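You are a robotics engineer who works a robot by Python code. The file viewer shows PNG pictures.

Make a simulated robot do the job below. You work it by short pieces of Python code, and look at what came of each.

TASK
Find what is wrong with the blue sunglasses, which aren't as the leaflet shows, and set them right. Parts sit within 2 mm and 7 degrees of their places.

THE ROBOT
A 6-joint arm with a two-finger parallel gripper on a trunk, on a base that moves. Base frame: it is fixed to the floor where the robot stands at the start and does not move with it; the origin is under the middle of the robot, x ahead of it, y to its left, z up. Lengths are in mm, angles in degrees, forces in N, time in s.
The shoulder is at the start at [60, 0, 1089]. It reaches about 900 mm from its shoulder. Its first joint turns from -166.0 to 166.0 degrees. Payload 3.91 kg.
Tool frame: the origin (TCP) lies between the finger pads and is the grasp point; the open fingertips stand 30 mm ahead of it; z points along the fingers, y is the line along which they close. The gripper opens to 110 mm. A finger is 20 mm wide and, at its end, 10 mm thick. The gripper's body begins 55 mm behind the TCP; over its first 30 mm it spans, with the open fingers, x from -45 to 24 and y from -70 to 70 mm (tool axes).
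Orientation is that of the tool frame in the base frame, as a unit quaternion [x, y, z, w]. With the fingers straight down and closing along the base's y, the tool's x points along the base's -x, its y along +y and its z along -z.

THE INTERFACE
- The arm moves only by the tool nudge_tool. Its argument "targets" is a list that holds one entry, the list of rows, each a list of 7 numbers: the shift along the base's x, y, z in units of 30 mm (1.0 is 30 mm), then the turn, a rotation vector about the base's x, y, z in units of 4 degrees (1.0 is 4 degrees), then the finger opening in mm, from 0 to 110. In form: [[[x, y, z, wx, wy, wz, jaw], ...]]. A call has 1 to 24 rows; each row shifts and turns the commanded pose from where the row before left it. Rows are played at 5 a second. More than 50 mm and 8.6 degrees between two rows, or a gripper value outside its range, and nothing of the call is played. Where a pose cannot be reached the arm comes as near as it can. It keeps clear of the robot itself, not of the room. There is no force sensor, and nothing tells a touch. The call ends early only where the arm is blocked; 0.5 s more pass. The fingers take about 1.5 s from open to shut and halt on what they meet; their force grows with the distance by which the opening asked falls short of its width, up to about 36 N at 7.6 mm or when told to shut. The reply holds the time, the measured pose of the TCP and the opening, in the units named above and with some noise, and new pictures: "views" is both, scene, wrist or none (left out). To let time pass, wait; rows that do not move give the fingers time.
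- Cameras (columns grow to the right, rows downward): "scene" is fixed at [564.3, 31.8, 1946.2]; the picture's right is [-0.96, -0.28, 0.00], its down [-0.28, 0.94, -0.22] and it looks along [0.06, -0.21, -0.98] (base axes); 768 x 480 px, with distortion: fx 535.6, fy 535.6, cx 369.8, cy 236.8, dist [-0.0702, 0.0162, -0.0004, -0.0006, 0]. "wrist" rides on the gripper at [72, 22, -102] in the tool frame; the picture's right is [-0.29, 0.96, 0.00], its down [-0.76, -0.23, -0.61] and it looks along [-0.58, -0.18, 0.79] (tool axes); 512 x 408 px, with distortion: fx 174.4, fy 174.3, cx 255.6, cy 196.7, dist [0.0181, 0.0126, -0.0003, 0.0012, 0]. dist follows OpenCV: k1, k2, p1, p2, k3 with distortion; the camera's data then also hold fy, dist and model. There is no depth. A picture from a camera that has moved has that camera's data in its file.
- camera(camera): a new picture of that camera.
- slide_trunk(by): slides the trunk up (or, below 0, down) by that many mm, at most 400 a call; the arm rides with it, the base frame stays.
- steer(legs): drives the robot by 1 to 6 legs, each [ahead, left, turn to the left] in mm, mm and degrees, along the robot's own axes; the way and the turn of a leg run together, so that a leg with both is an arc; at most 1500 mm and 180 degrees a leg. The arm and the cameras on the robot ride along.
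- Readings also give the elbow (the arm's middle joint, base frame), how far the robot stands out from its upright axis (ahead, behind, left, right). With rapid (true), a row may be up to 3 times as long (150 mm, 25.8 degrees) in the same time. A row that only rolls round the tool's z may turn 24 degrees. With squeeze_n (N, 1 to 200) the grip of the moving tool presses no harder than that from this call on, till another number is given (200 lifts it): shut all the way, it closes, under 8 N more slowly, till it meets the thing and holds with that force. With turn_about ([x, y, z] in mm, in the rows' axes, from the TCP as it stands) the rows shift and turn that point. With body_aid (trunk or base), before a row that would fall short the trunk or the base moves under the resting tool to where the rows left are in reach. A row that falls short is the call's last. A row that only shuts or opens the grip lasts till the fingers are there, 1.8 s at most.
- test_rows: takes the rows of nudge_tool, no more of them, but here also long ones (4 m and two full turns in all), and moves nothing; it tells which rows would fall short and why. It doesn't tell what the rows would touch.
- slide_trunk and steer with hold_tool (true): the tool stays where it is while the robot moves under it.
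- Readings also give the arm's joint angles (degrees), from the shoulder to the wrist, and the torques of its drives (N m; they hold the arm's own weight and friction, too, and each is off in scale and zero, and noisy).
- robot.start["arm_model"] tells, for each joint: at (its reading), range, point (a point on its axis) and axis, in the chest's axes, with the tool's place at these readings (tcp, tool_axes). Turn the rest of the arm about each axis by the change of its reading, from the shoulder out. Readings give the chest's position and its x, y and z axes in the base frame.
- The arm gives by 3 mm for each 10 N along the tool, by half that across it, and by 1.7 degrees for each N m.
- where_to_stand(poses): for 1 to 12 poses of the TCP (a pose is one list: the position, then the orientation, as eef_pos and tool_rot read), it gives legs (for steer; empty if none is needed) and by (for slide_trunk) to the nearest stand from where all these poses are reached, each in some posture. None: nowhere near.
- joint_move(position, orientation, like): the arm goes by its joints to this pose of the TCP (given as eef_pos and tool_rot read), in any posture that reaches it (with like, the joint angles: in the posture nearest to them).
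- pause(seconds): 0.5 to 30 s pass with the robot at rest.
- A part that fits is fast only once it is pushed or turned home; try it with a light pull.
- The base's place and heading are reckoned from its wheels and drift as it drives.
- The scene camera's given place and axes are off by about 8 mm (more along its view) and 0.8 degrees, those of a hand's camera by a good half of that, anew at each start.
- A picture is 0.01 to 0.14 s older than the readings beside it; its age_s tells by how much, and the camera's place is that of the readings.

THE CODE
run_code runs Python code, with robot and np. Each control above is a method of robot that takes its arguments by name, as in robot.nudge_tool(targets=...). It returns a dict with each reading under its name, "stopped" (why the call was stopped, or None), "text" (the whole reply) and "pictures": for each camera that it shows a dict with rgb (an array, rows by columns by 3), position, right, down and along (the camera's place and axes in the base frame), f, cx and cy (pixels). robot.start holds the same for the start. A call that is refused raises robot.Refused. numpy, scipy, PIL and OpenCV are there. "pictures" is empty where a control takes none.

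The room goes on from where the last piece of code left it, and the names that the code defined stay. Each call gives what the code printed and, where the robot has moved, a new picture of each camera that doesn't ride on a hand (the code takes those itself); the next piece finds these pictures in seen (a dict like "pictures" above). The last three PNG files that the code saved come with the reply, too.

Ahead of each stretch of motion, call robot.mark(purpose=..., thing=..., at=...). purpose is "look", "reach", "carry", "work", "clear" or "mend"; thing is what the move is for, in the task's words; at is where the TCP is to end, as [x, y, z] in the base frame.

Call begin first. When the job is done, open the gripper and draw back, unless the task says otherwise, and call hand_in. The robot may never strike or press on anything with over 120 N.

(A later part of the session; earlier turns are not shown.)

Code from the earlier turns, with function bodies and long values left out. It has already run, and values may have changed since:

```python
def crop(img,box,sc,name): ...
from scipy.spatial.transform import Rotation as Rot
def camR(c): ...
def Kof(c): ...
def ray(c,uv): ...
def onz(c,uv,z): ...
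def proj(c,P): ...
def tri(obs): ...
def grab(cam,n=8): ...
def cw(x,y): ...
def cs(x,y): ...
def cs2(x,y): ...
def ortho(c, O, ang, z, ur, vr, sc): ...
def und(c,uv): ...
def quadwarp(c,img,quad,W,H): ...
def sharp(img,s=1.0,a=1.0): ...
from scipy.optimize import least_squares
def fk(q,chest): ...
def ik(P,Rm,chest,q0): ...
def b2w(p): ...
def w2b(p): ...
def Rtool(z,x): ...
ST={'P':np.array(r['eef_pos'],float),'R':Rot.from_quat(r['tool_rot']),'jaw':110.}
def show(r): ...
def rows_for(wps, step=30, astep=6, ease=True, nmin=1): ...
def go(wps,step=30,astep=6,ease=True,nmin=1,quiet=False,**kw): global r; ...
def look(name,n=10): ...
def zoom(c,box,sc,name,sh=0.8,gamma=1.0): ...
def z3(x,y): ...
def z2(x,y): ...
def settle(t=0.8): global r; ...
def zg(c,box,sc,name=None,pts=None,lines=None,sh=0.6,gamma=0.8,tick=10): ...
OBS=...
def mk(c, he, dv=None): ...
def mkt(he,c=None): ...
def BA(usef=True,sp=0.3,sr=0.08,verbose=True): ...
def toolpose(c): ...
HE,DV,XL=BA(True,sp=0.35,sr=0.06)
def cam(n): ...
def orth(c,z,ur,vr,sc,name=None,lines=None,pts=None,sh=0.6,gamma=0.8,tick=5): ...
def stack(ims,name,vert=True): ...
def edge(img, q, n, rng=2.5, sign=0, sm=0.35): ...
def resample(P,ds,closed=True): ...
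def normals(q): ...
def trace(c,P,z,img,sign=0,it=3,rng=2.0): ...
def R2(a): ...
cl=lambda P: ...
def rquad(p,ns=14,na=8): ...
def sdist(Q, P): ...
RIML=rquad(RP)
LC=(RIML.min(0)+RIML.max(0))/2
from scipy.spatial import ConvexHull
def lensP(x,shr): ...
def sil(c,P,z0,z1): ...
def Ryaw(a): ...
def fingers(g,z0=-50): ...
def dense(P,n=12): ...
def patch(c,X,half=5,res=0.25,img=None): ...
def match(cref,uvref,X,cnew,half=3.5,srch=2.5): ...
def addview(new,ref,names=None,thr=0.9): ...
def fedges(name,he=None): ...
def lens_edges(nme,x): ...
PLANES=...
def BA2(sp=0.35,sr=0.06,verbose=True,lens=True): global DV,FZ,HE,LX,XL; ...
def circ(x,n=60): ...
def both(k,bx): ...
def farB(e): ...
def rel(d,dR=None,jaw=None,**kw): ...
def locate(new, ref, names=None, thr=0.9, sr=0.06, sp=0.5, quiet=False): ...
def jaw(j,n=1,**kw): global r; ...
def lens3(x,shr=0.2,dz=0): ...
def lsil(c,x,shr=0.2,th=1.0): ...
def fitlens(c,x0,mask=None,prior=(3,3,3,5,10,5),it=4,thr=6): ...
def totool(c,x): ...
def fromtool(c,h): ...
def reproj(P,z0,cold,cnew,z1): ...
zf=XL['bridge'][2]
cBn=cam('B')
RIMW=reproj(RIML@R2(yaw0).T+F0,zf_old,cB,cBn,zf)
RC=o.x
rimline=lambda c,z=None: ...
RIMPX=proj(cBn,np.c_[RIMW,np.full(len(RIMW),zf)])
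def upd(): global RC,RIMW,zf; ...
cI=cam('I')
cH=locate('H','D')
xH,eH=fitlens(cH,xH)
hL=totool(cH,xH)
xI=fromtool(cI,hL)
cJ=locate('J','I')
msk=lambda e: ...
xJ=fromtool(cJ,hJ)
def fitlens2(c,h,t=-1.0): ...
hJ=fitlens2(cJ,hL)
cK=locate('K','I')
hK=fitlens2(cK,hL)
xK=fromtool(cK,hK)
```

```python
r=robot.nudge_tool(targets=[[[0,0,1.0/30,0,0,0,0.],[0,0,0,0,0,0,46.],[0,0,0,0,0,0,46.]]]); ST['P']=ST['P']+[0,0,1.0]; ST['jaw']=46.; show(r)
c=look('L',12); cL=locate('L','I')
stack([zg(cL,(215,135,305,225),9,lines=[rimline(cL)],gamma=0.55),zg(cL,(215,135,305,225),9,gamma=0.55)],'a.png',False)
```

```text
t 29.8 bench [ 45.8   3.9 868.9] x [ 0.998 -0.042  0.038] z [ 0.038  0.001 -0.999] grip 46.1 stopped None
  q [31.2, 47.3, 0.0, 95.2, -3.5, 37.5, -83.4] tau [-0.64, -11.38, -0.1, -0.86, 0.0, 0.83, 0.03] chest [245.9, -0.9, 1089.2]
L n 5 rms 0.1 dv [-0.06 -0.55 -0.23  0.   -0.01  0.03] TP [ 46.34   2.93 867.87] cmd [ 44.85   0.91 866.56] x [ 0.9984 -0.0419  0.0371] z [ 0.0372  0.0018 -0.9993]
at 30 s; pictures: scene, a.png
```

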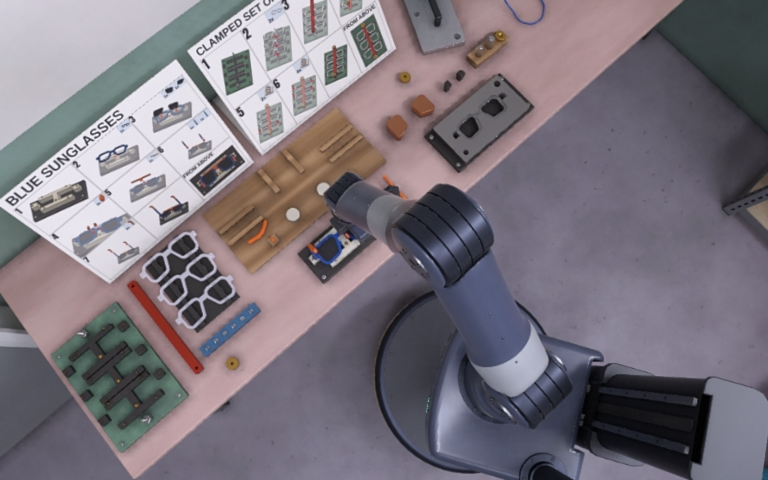

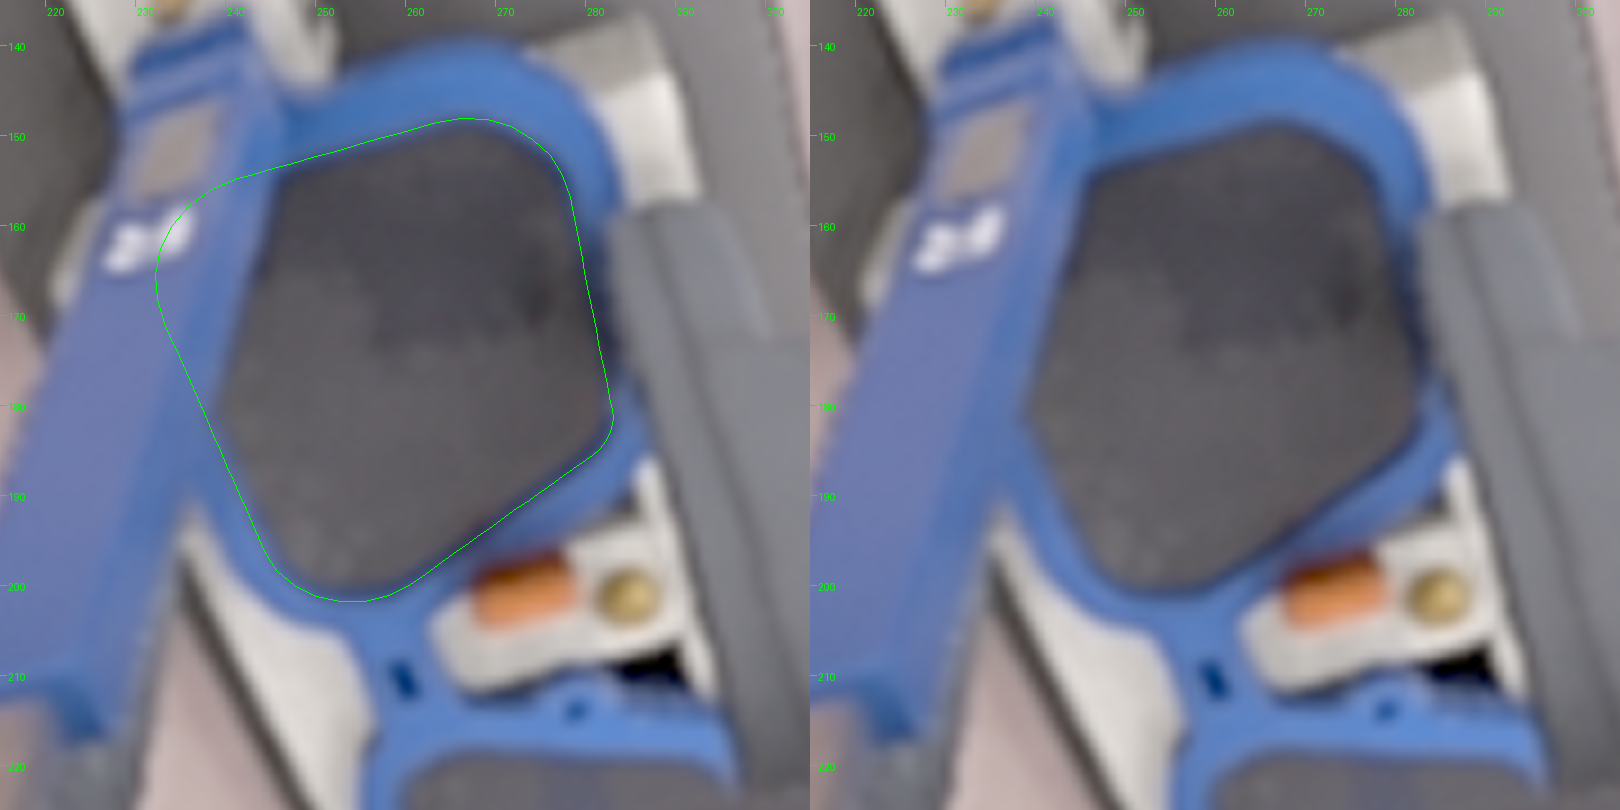

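```python
TIPZ=31.8
robot.mark(purpose='work',thing='the lens in the blue sunglasses',at=b2w((45.5,1.8,866)).tolist())
P0=w2b(ST['P'])
go([(P0+[0,0,8],None,46)],step=5,quiet=True,squeeze_n=30)
go([(P0+[-0.5,0,8],Ryaw(-2),0)],nmin=5,quiet=True)
settle(0.6)
c=look('M',12); cM=locate('M','I')
stack([zg(cM,(215,130,305,230),9,lines=[rimline(cM)],gamma=0.55),zg(cM,(215,130,305,230),9,gamma=0.55)],'a.png',False)
```

```text
t 32.7 bench [ 44.6   1.6 874.6] x [ 0.999 -0.035  0.006] z [ 0.006 -0.001 -1.   ] grip 0.1 stopped None
  q [31.9, 46.4, 0.0, 95.3, -0.4, 38.4, -87.0] tau [-0.33, -13.06, 0.09, -2.87, -0.05, 0.11, 0.02] chest [245.8, -0.8, 1089.2]
  err [0.27 0.74 0.04] [-0.07 -0.36 -0.01]
M n 3 rms 0.07 dv [ 0.04  0.15 -0.25 -0.    0.    0.02] TP [ 44.89   2.   874.46] cmd [ 44.35   0.91 874.56] x [ 0.9994 -0.0343  0.0052] z [ 0.0052 -0.001  -1.    ]
at 33 s; pictures: scene, a.png
```

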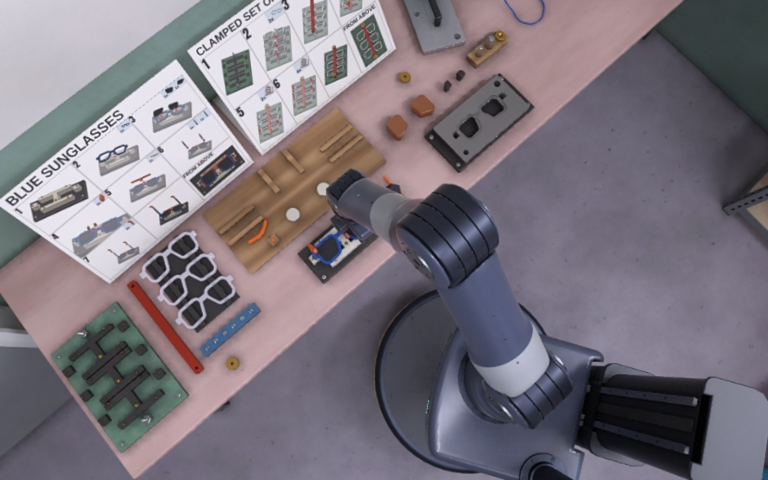

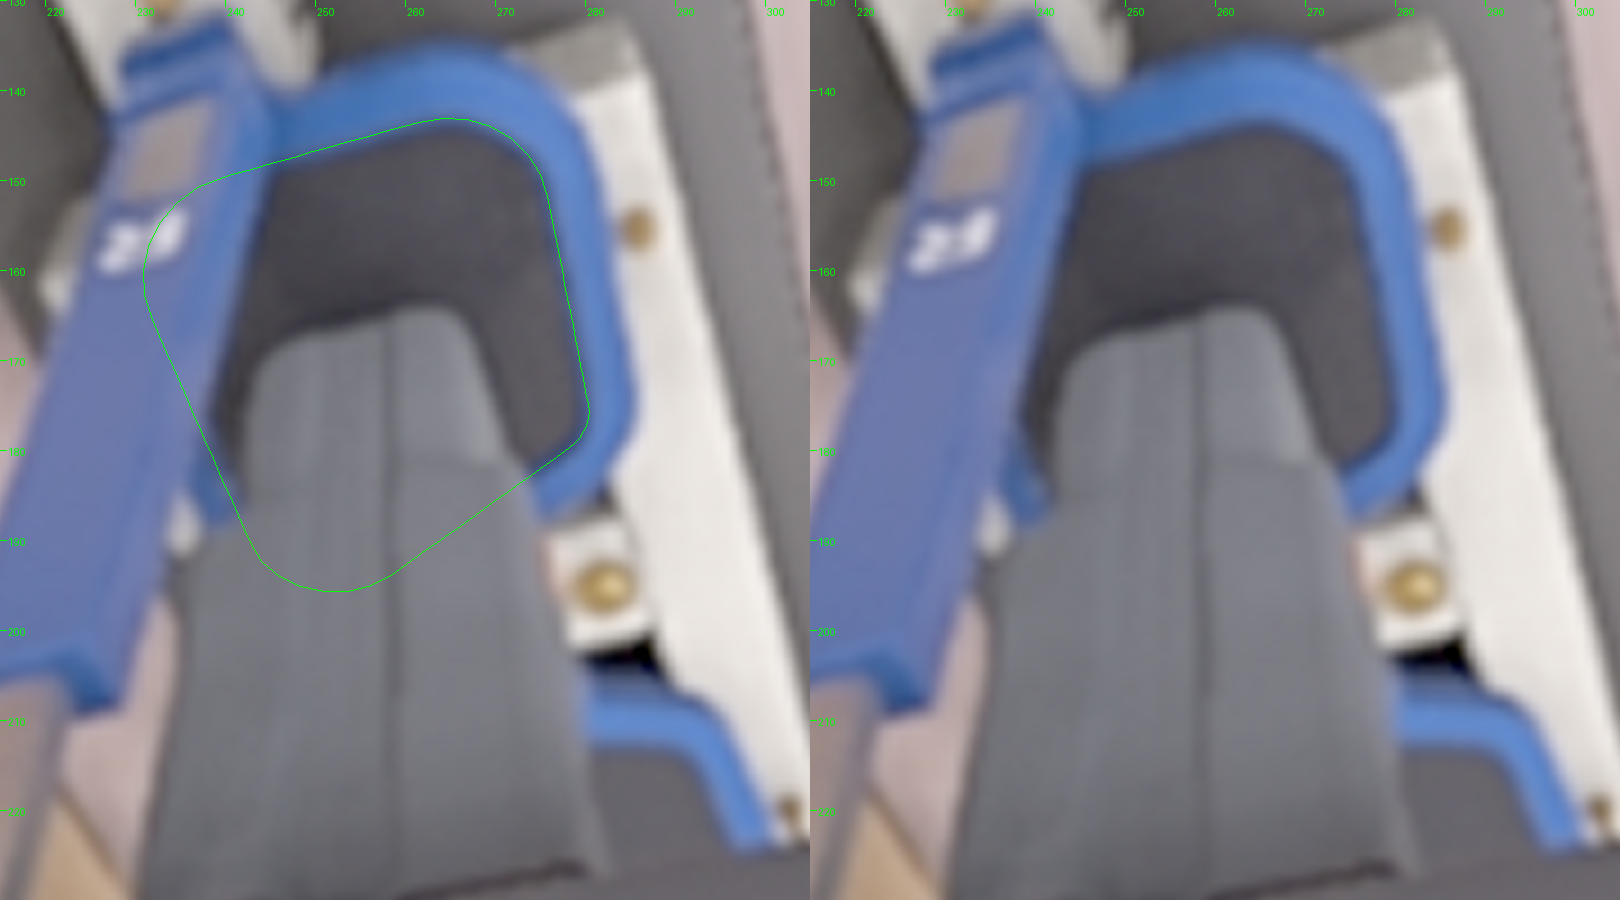

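```python
def addlm(ref,d):
    c=cam(ref)
    for n,(uv,z) in d.items():
        XL[n]=onz(c,uv,z)[0]; OBS[ref][n]=tuple(uv)
cM=cam('M')
addlm('M',{'m_rimc':((272,141),zf),'m_rimn':((281,181),zf),'m_brass':((282,195),833.9),'m_lrim':((291,212),zf),'m_pin':((285.5,155.5),832.5),'m_rail':((284,140),830.8)})
for n in ['screwR','hhole','plBR','plFR','hFL','r1f','r2f','restR']:
    OBS['M'][n]=tuple(proj(cM,XL[n])[0])
for i,dz in enumerate([-8.5,-5.0]):
    rel((0,0,dz),step=2.0,quiet=True); settle(0.5)
    look('N%d'%i,8); locate('N%d'%i,'M')
```

```text
t 34.8 bench [ 45.3   3.2 867.8] x [ 0.999 -0.035  0.006] z [ 0.006 -0.001 -1.   ] grip 0.1 stopped None
  q [31.9, 47.4, 0.0, 95.1, -0.4, 37.5, -87.0] tau [-0.3, -13.13, -0.03, -2.62, -0.05, 0.13, 0.0] chest [245.9, -0.8, 1089.2]
  err [0.98 2.25 1.74] [-0.07 -0.36 -0.01]
N0 n 14 rms 0.11 dv [ 0.06 -0.36 -0.44  0.    0.01  0.02] TP [ 44.98   2.37 867.07] cmd [ 44.35   0.91 866.06] x [ 0.9994 -0.0343  0.0051] z [ 0.0051 -0.001  -1.    ]
t 36.1 bench [ 44.5   2.4 866. ] x [ 0.999 -0.035  0.004] z [ 0.003 -0.002 -1.   ] grip 0.1 stopped None
  q [32.0, 47.7, 0.0, 95.0, -0.3, 37.3, -87.2] tau [0.16, -11.37, -0.09, -2.62, -0.17, -0.44, 0.01] chest [245.5, -0.5, 1089.2]
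  err [0.15 1.49 4.94] [-0.11 -0.2  -0.01]
N1 n 14 rms 0.16 dv [ 0.2  -0.34 -0.4  -0.    0.01  0.03] TP [ 45.24   2.18 865.18] cmd [ 44.35   0.91 861.06] x [ 0.9994 -0.0343  0.0032] z [ 0.0032 -0.0018 -1.    ]
at 36 s; pictures: scene
```

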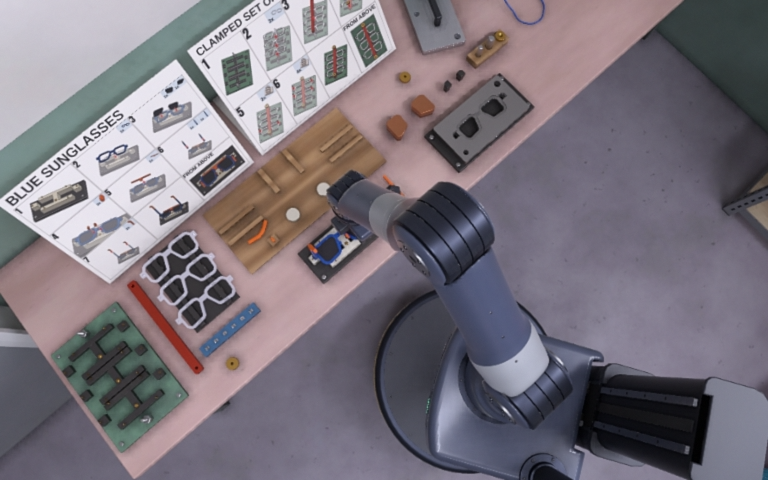

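```python
TIPZ=30.2
for i,dz in enumerate([-5.0],2):
    rel((0,0,dz),step=2.0,quiet=True); settle(0.5)
    look('N%d'%i,8); locate('N%d'%i,'M')
stack([zg(cam(k),(215,130,305,230),9,lines=[rimline(cam(k))],gamma=0.55) for k in ['N0','N2']],'a.png',False)
```

```text
t 37.5 bench [ 44.6   2.3 865.8] x [ 0.999 -0.035  0.004] z [ 0.004  0.002 -1.   ] grip 0.1 stopped None
  q [32.0, 47.8, 0.0, 95.1, -0.2, 37.0, -87.3] tau [0.82, -7.17, 0.03, -0.62, -0.3, -0.45, 0.0] chest [244.0, 0.2, 1089.1]
  err [0.21 1.41 9.74] [ 0.14 -0.21 -0.01]
N2 n 14 rms 0.16 dv [-0.14 -0.28 -0.57 -0.01  0.03  0.02] TP [ 45.2    2.08 864.98] cmd [ 44.35   0.91 856.06] x [ 0.9994 -0.0346  0.0029] z [ 0.003   0.0017 -1.    ]
at 38 s; pictures: scene, a.png
```

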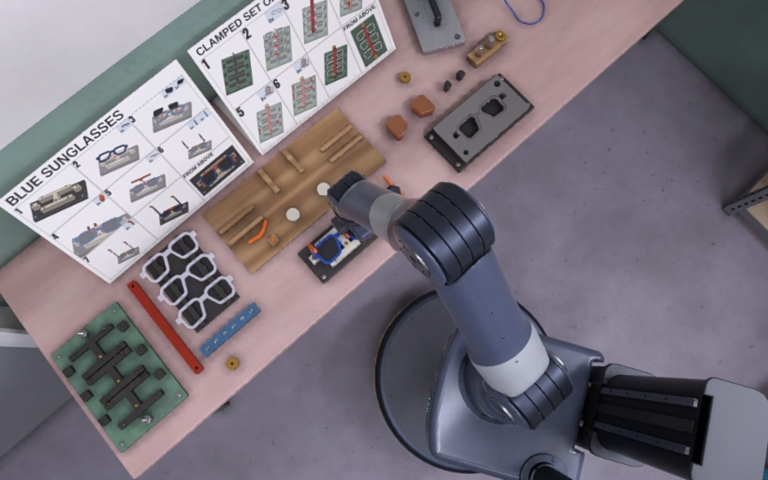

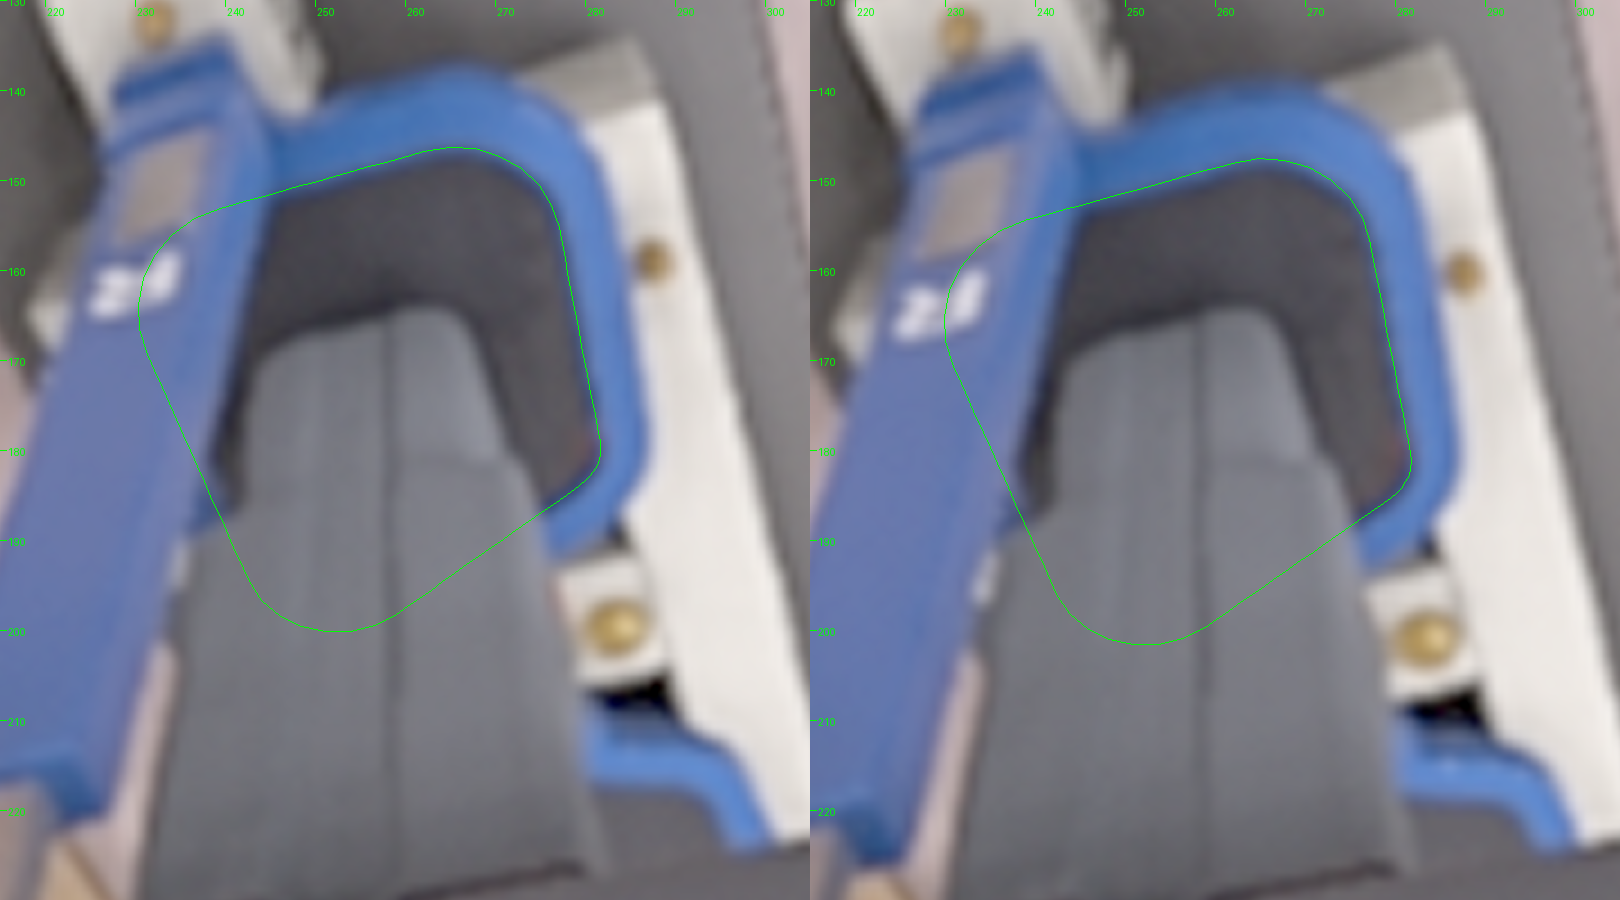

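```python
rel((0,0,-4),step=2.0,quiet=True); settle(0.5)
look('N3',8); locate('N3','M')
robot.mark(purpose='clear',thing='the lens in the blue sunglasses',at=b2w((45,2,895)).tolist())
P0=w2b(ST['P'])
go([(P0+[0,0,20],None,0),(P0+[-1,0,45],None,30)],step=8,quiet=True); settle(0.5)
c=look('O',12); cO=locate('O','M')
stack([zg(cO,(210,105,305,230),9,lines=[rimline(cO)],gamma=0.55),zg(cO,(210,105,305,230),9,gamma=0.55)],'a.png',False)
```

```text
t 38.6 bench [ 44.6   2.3 865.7] x [ 0.999 -0.035  0.002] z [ 0.002  0.003 -1.   ] grip 0.1 stopped None
  q [32.0, 47.9, 0.0, 95.0, -0.2, 36.9, -87.3] tau [0.45, -3.16, -0.1, 0.6, -0.31, -0.81, 0.02] chest [243.1, 1.3, 1088.9]
  err [ 0.21  1.41 13.64] [ 0.2  -0.11 -0.01]
N3 n 14 rms 0.23 dv [-0.01 -0.2  -0.55 -0.01  0.02  0.03] TP [ 45.21   2.05 864.83] cmd [ 44.35   0.91 852.06] x [ 0.9994 -0.0345  0.0023] z [ 0.0025  0.0034 -1.    ]
t 41.7 bench [ 43.4   3.  897.2] x [ 0.999 -0.033  0.001] z [ 0.001  0.002 -1.   ] grip 30.7 stopped None
  q [32.0, 43.4, 0.0, 95.2, 0.1, 41.4, -87.5] tau [-0.35, -12.35, -0.18, -2.94, -0.08, 0.11, -0.02] chest [244.5, -0.3, 1089.4]
  err [0.06 2.1  0.14] [ 0.1  -0.06  0.09]
O n 11 rms 0.23 dv [-0.2  -0.07 -0.55 -0.02  0.    0.  ] TP [ 44.32   2.29 896.64] cmd [ 43.35   0.91 897.06] x [ 0.9994 -0.0337  0.0003] z [ 0.0003 -0.0003 -1.    ]
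at 42 s; pictures: scene, a.png
```

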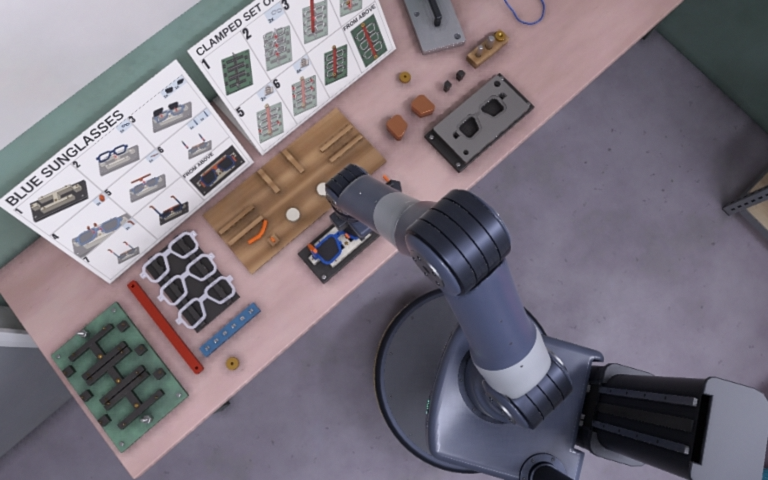

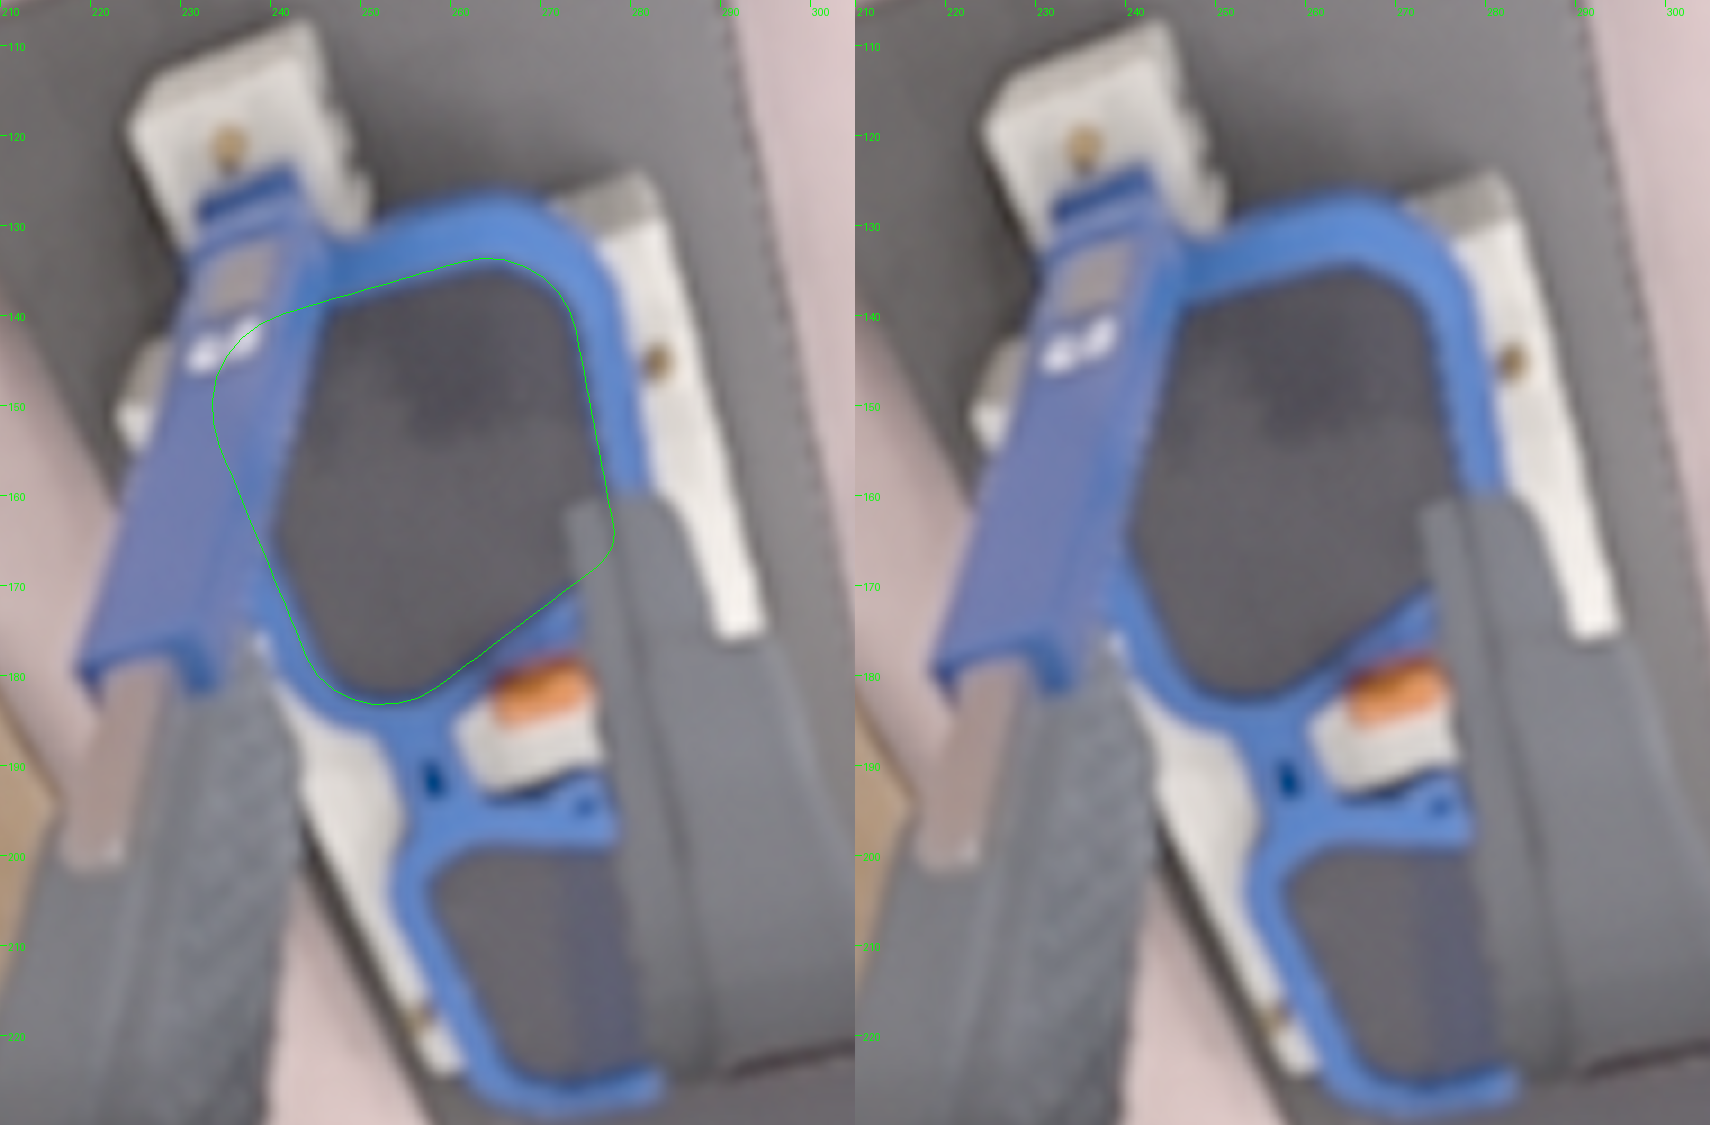

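```python
Xpad=onz(cam('B'),z3(1160,405),818.5)[0]; print(Xpad)
offs=np.array([1.0,1.4,0.0])
robot.mark(purpose='reach',thing='the loose nose pad',at=b2w((Xpad[0],Xpad[1],846)).tolist())
go([((25,55,900),None,28),((-5,98,897),Ryaw(0),26),((-60,Xpad[1],885),Ryaw(0),24),(np.array([Xpad[0],Xpad[1],866])-offs,Ryaw(0),24)],step=22,quiet=True); settle(0.6)
c=look('P',16); cP=cam('P'); print(cP['TP'])
zoom(c,(0,0,512,300),3,'c.png')
stack([zg(cP,(225,130,295,200),11),zg(cam('B'),(355,105,425,175),11)],'a.png',False)
```

```text
[-109.09604142  102.64743088  818.5       ]
t 45.1 bench [-109.4  102.7  867.7] x [ 1.     0.003 -0.002] z [-0.002  0.001 -1.   ] grip 24.6 stopped None
  q [15.9, 59.8, 0.0, 67.0, 0.1, 53.0, -73.5] tau [-0.24, -16.66, -0.05, -3.92, -0.08, 0.14, -0.04] chest [245.0, -0.1, 1089.4]
  err [0.7  1.44 1.7 ] [0.06 0.1  0.2 ]
[-108.85028997  102.58954325  867.3941416 ]
at 45 s; pictures: scene, c.png, a.png
```

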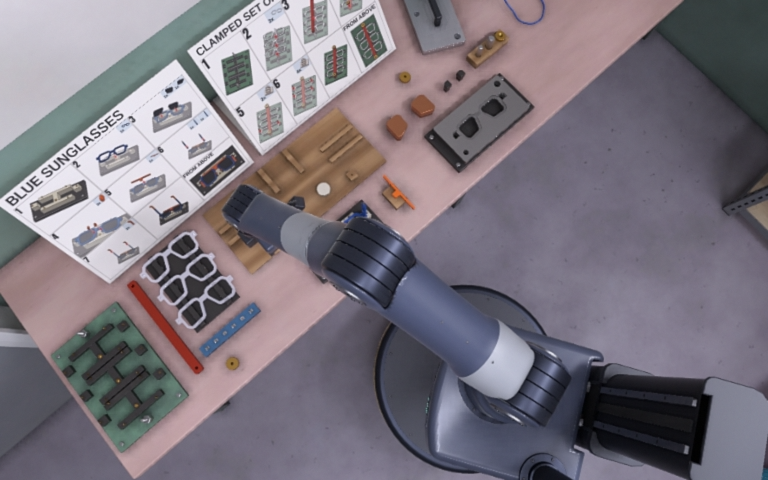

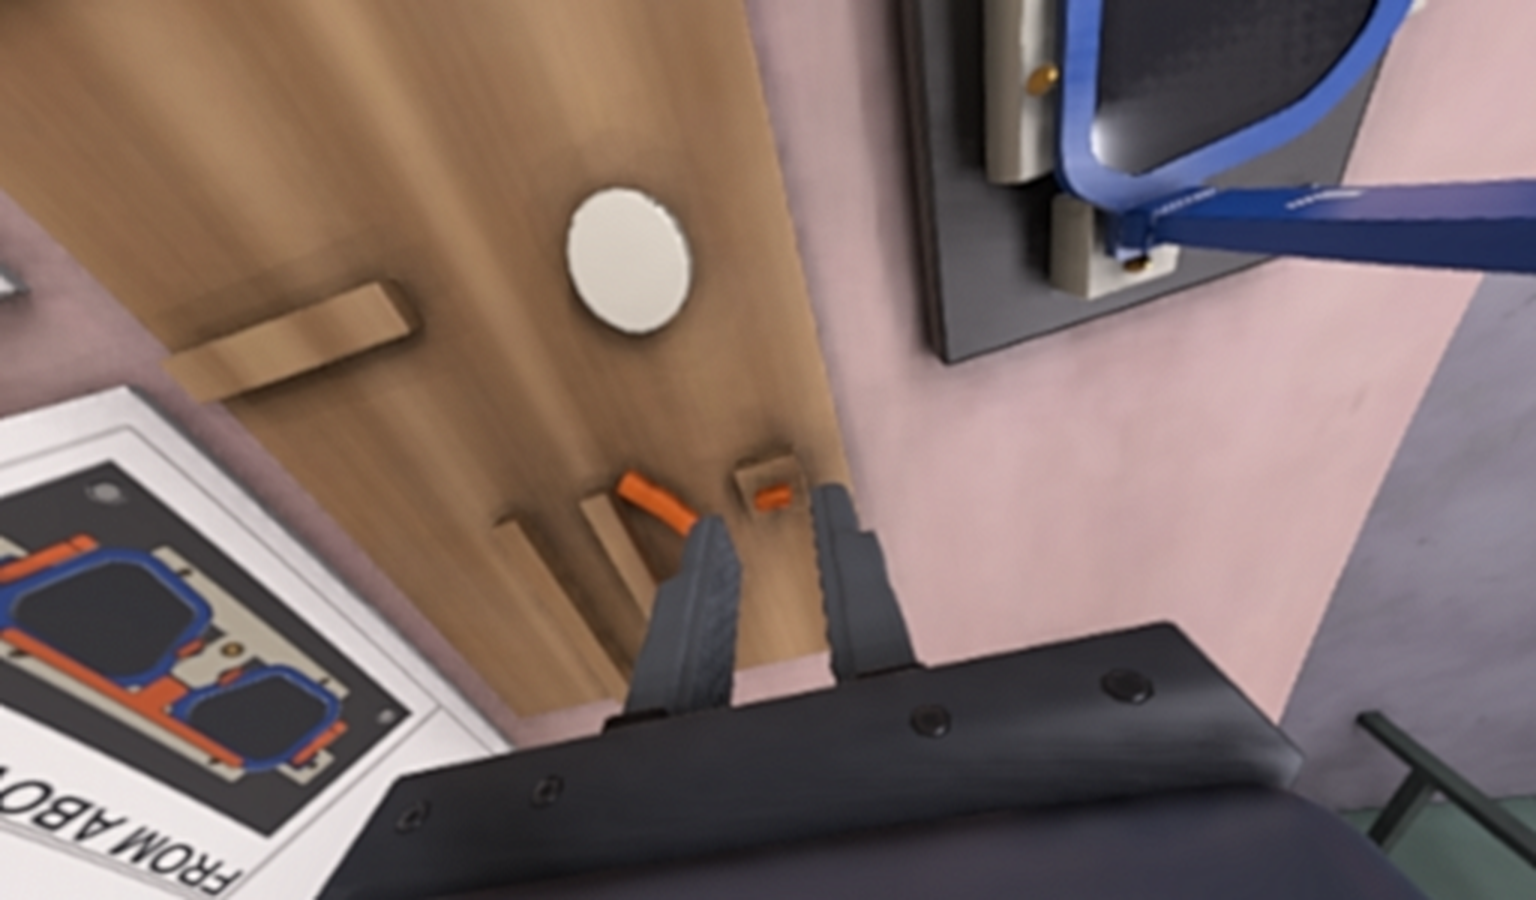

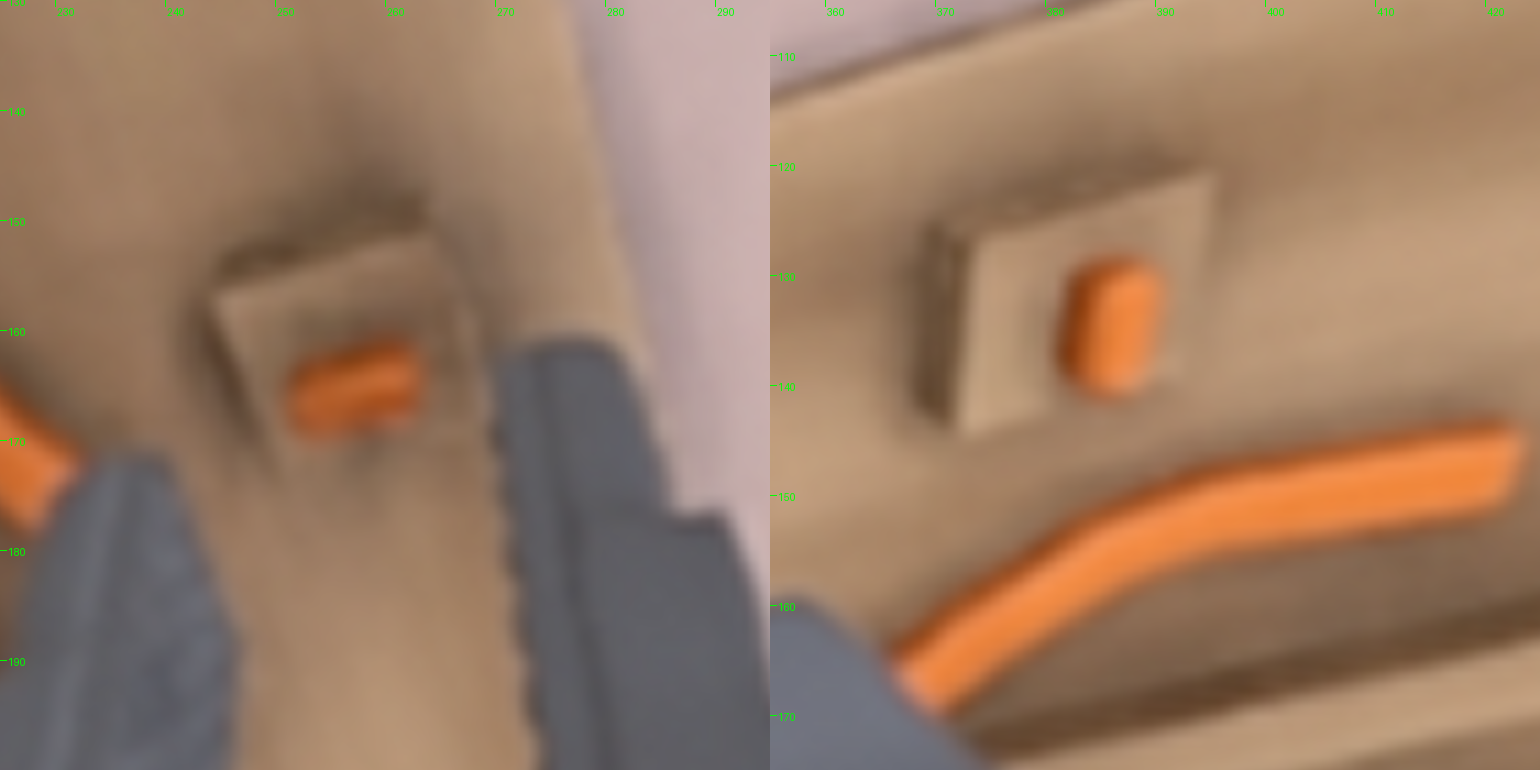

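```python
def pedcentre(nme,x0):
    c=cam(nme); x=np.array(x0,float); f_=c['rgb'].astype(float)
    for it in range(3):
        q=proj(c,circ(x)); n=normals(q); n*=np.sign(((q-q.mean(0))*n).sum(1).mean())
        off,st=edge(f_[...,2],q,n,3.0 if it==0 else 1.5,-1); e=(q+off[:,None]*n); ok=st>15
        if nme=='B': ok&=e[:,0]<320
        o=least_squares(lambda y:sdist(e[ok],proj(c,circ([y[0],y[1],x[2],x[3]]))),x[:2],loss='soft_l1',f_scale=0.2); x[:2]=o.x
    return tuple(proj(c,x[:3])[0])
OBS['P']={}
for v in 'ABCP': OBS[v]['ped']=pedcentre(v,[-38.38,120.02,813.8,15.19])
OBS['B'].update(h2F=(373.5,126.7),h2B=(372,144.8)); OBS['P'].update(h2F=(264.5,150.7),h2B=(244.5,157))
zg(cP,(280,0,420,130),7,'a.png',pts=proj(cP,[XL['railLB']]))
zg(cam('B'),(300,0,400,100),9,'b.png',pts=proj(cam('B'),[XL['railLB']]))
zg(cP,(0,140,150,290),9,'c.png')
```

```text
at 45 s; pictures: a.png, b.png, c.png
```

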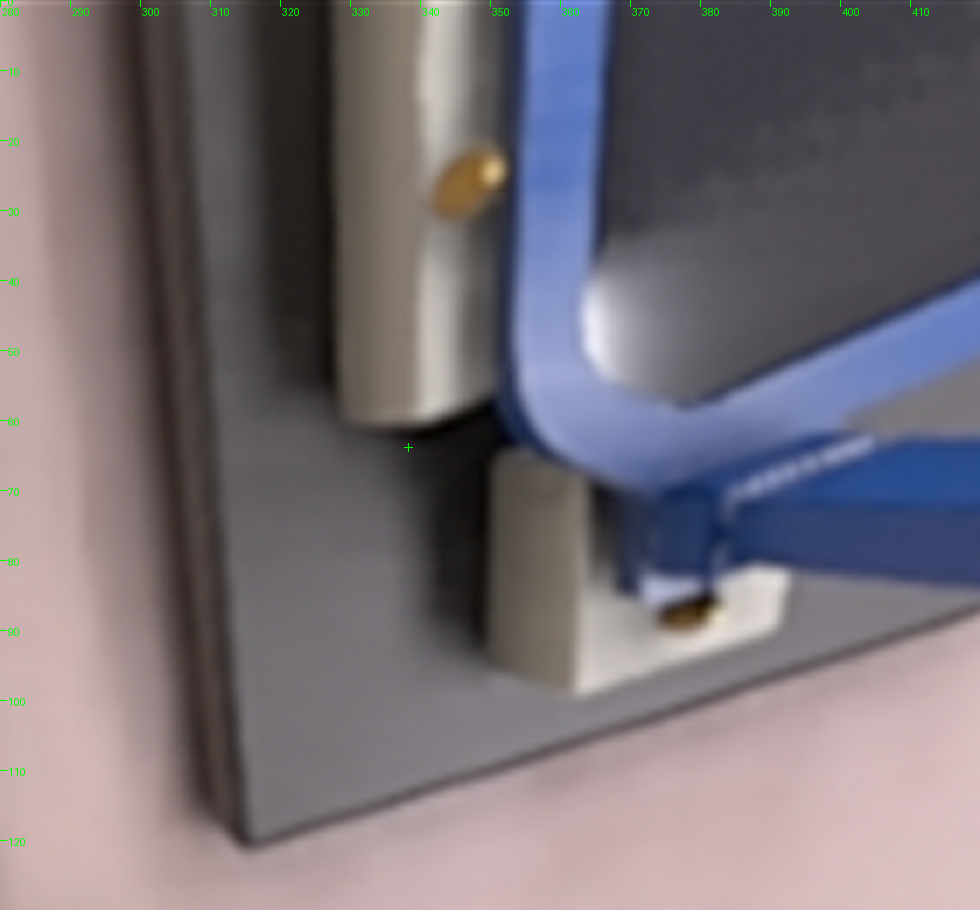

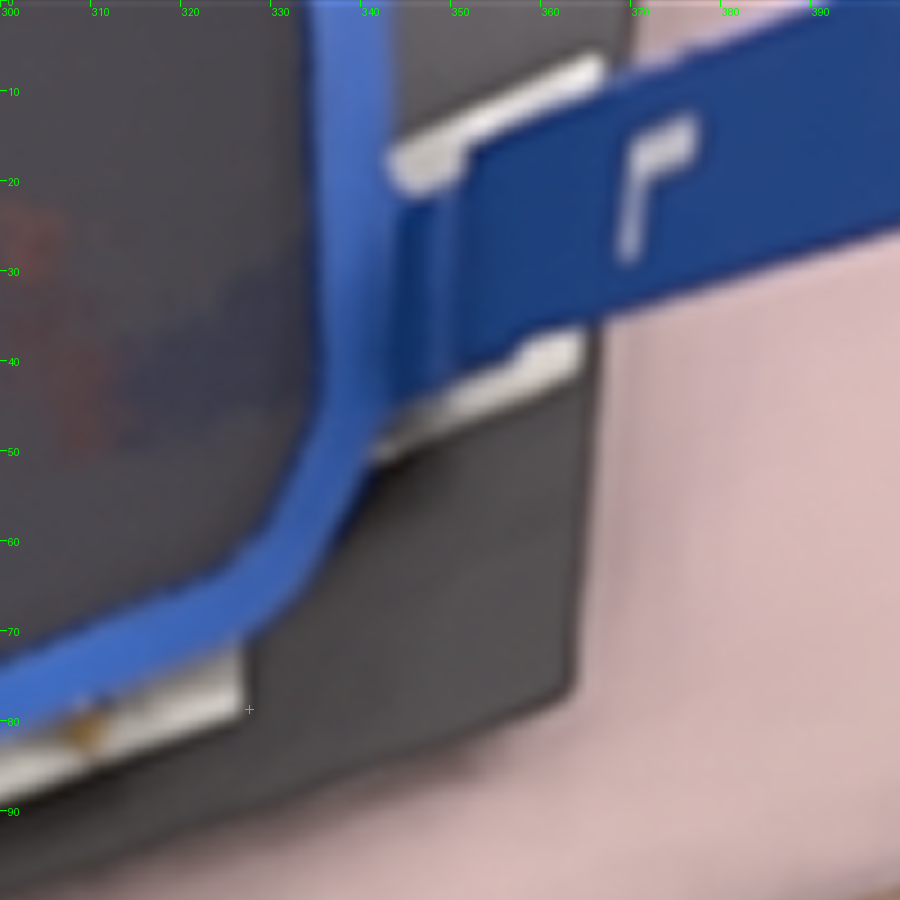

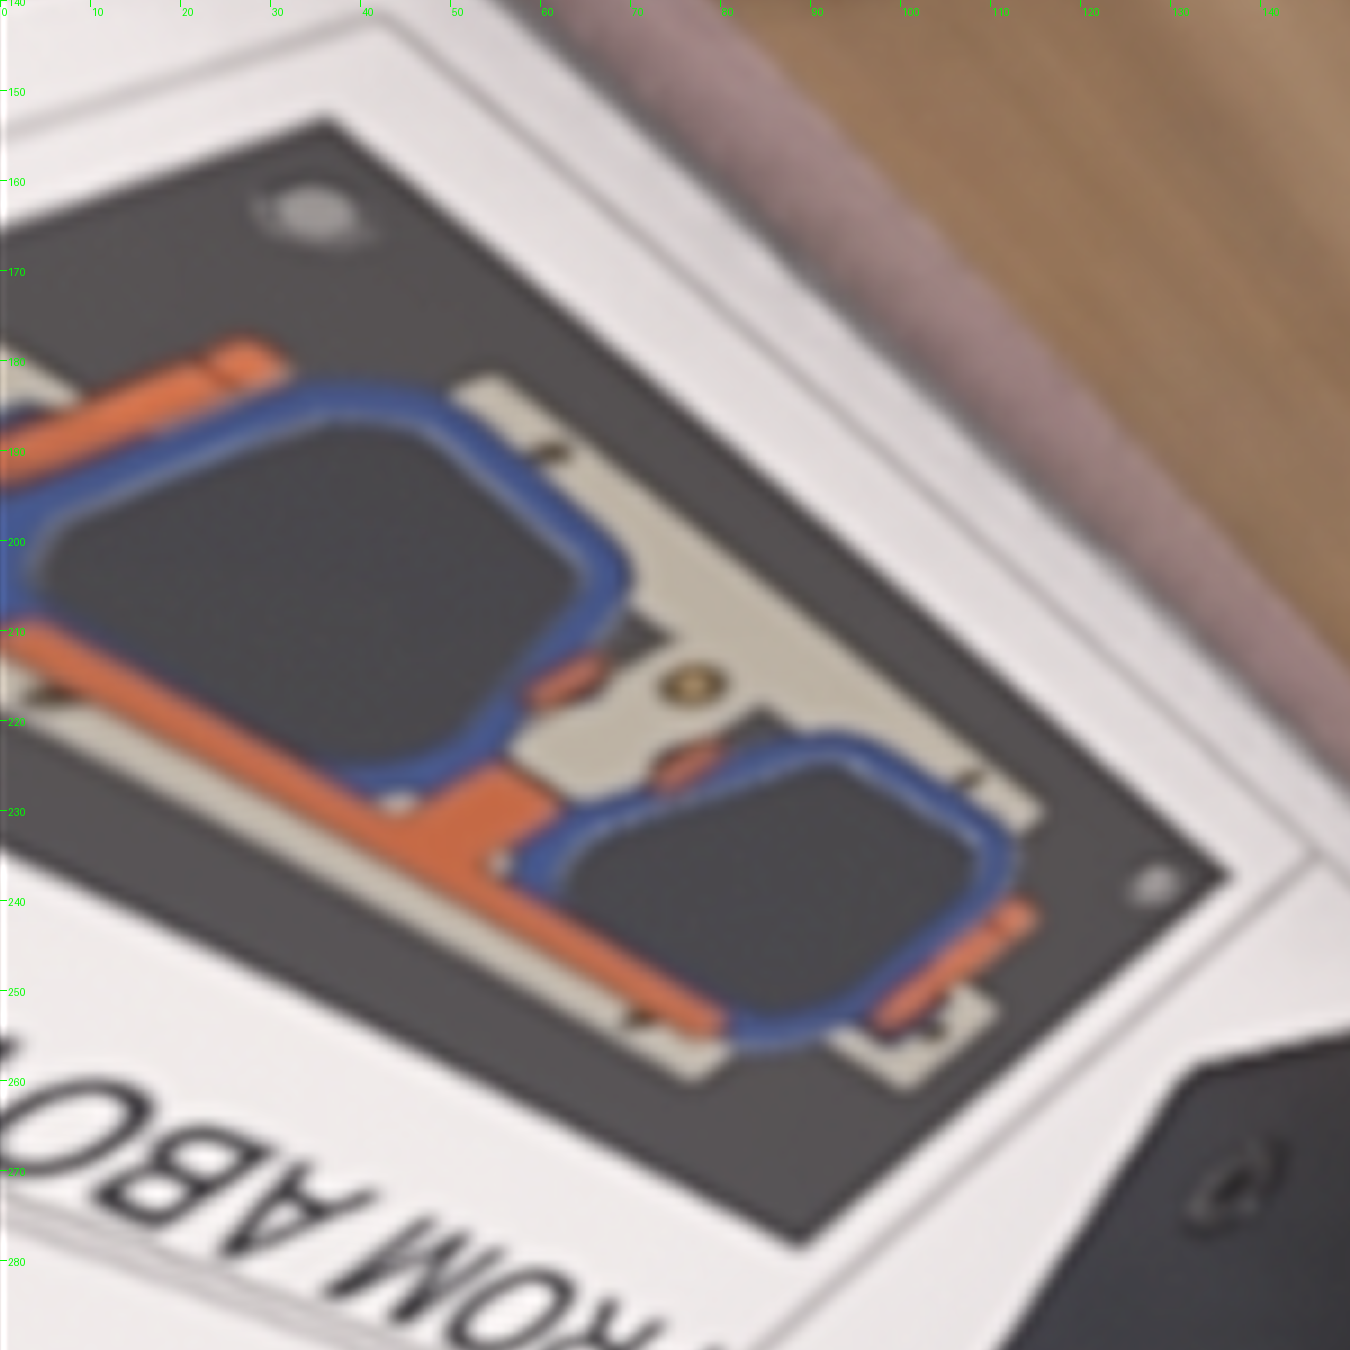

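```python
OBS['B'].update(plBL=(364,77.3),blkBL=(365,42),blkFL=(367.6,5),railLB=(327.2,79.3)); OBS['P'].update(plBL=(315.3,121.3),blkBL=(362.8,99.3),blkFL=(391.3,89.5))
PLANES[0]+=['blkBL','blkFL']; PLANES[1]+=['plBL']; PLANES[3]+=['h2F','h2B']
KEEP={}
for v in list(OBS):
    if v not in ['A','B','C','D','I','P']: KEEP[v]=OBS.pop(v)
DVK=dict(DV); XLK=dict(XL)
BA2(verbose=False); upd()
for v in KEEP: DV[v]=DVK[v]; OBS[v]=KEEP[v]
for n in XLK: XL.setdefault(n,XLK[n])
print({n:XL[n].round(1) for n in ['ped','h2F','h2B','plBL','padhole','bridge','pin']})
sph=np.array([[np.cos(a)*np.cos(b),np.sin(a)*np.cos(b),np.sin(b)] for a in np.radians(np.arange(0,360,15)) for b in np.radians(np.arange(-90,91,15))]); sph=np.unique(sph.round(6),axis=0)
def rbox(dims,r_): 
    h=np.array(dims)/2-r_; return np.sign(sph+1e-9)*h+r_*sph
def hull(c,P): q=proj(c,P); return q[ConvexHull(q).vertices]
def padP(x,sh): return Rot.from_rotvec(np.radians([0,0,x[3]])).apply(rbox(sh[:3],sh[3]))+[x[0],x[1],x[2]+sh[2]/2]
def orange(c): f_=c['rgb'].astype(float); return f_[...,0]-0.5*f_[...,1]-0.5*f_[...,2]
def oedges(c,P,rng=2.0,thr=6,ds=0.7):
    q=resample(hull(c,P),ds); n=normals(q); off,st=edge(orange(c),q,n,rng,-1); return (q+off[:,None]*n)[st>thr]
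xa=np.array([-109.1,102.6,814.1,0]); xb=np.array([18.6,-2.9,zf,1.3]); sh=np.array([5.5,12,7,2.])
CC={k:cam(k) for k in 'BPCDL'}
for it in range(4):
    Ea={k:oedges(CC[k],padP(xa,sh)) for k in 'BP'}; Eb={k:oedges(CC[k],padP(xb,sh)) for k in 'BDL'}
    def g(x): return np.concatenate([sdist(e,hull(CC[k],padP(x[:4],x[8:]))) for k,e in Ea.items()]+[sdist(e,hull(CC[k],padP(x[4:8],x[8:]))) for k,e in Eb.items()]+[[(x[2]-814.1)*0.2,(x[6]-zf)*0.2]])
    o=least_squares(g,np.r_[xa,xb,sh],loss='soft_l1',f_scale=0.2); xa,xb,sh=o.x[:4],o.x[4:8],o.x[8:]
print(xa.round(2),xb.round(2),sh.round(2),np.std(o.fun))
def around(c,P,h=14): m=proj(c,P).mean(0); return (int(m[0]-h),int(m[1]-h),int(m[0]+h),int(m[1]+h))
stack([zg(CC[k],around(CC[k],padP(x_,sh)),11,lines=[cl(hull(CC[k],padP(x_,sh)))]) for k,x_ in [('B',xa),('P',xa),('B',xb),('D',xb),('L',xb)]],'a.png',False)
```

```text
cost 59.3 he [ 4.35  1.16  0.66  0.13  0.45 -0.01] sd [0.26 0.25 0.44 0.07 0.08 0.09] fz [ 0.   -0.4   0.82] [0.3  0.14 0.11] lens [ 57.65 120.31  -0.26 818.44   3.     0.32] [10. 10. 10. 10.  1. 10.]
B [ 0.18  0.05  0.28  0.01 -0.02  0.  ] [ 26.16  80.24 905.63] None
C [-0.3  -0.36  0.39  0.01  0.01 -0.  ] [ 49.35 119.47 895.38] None
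A [ 0.83  0.01 -0.38  0.01 -0.04  0.  ] [  25.95   -8.69 1030.19] None
D [ 0.07  0.06 -0.29 -0.03 -0.02  0.03] [ 59.03 119.61 855.04] None
I [ 0.19  0.08 -0.11 -0.01  0.   -0.01] [ 46.04   2.07 874.25] None
P [-0.58  0.07 -0.07 -0.01  0.   -0.04] [-109.43  102.66  867.33] None
fing [np.float64(-0.01), np.float64(-0.01), np.float64(-0.1), np.float64(-0.07), np.float64(0.08), np.float64(0.08), np.float64(0.01), np.float64(0.06), np.float64(-0.11), np.float64(-0.02), np.float64(0.03), np.float64(-0.01)]
rim [45.02  1.93  0.74  0.07] 835.9384051902776
{'ped': array([-38.1, 119.9, 814.1]), 'h2F': array([-97.9,  92.3, 814.3]), 'h2B': array([-98.4, 112.4, 814.3]), 'plBL': array([-86.5,  44.2, 810.7]), 'padhole': array([ -2.7,  -3.1, 835.9]), 'bridge': array([  8. ,  14.2, 835.9]), 'pin': array([ 77.9,   9.5, 938.8])}
[-108.74  102.68  813.74   -2.12] [ 19.17  -2.96 835.41  -0.39] [ 5.59 11.57  9.38  3.26] 0.49866421765912594
at 45 s; pictures: a.png
```

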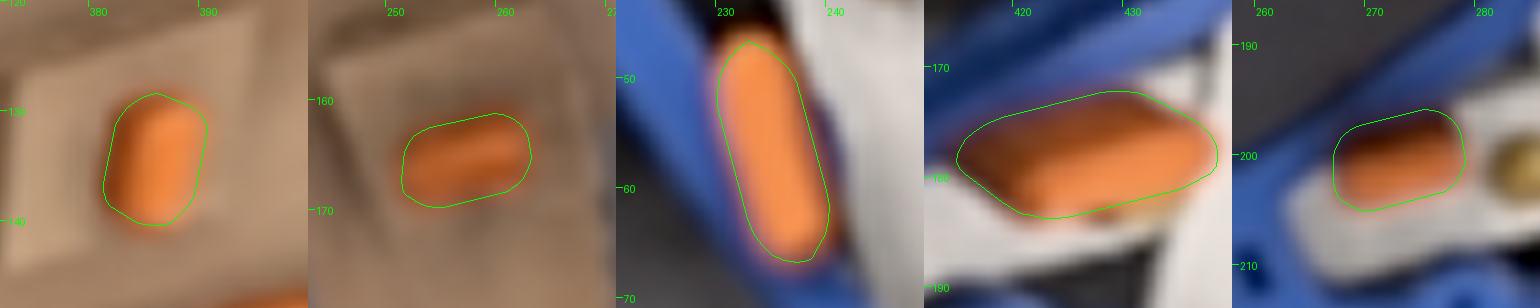

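```python
cP=cam('P')
addlm('P',{'p_rest1':((125.5,94),814.5),'p_rest2':((136.5,110),814.5),'p_rail1':((193.5,166.5),814.5),'p_rail2':((165,174),814.5),'p_pin':((347,26),833),'p_rim':((378,58),zf),'p_rimo':((353,56),zf)})
PADX=np.array([-108.55,102.55])
rel(np.r_[PADX,847.0]-cP['TP'],jaw=19,step=7,quiet=True); settle(0.5)
c=look('Q',12); cQ=locate('Q','P')
zg(cQ,(225,140,295,210),12,'a.png',lines=[cl(hull(cQ,padP(xa,sh)))])
```

```text
t 47.2 bench [-108.4  102.   846.4] x [1.    0.001 0.001] z [ 0.001 -0.003 -1.   ] grip 18.9 stopped None
  q [16.0, 62.1, 0.0, 66.7, 0.0, 51.3, -73.6] tau [-0.39, -16.5, -0.2, -3.74, -0.05, 0.15, -0.01] chest [245.0, -0.1, 1089.4]
  err [0.83 0.88 0.73] [-0.16 -0.05  0.04]
Q n 10 rms 0.5 dv [ 0.09  0.37  0.58 -0.03 -0.   -0.04] TP [-108.01  102.2   846.86] cmd [-109.22  101.14  845.67] x [1.     0.0013 0.001 ] z [ 0.001  -0.0039 -1.    ]
at 47 s; pictures: scene, a.png
```

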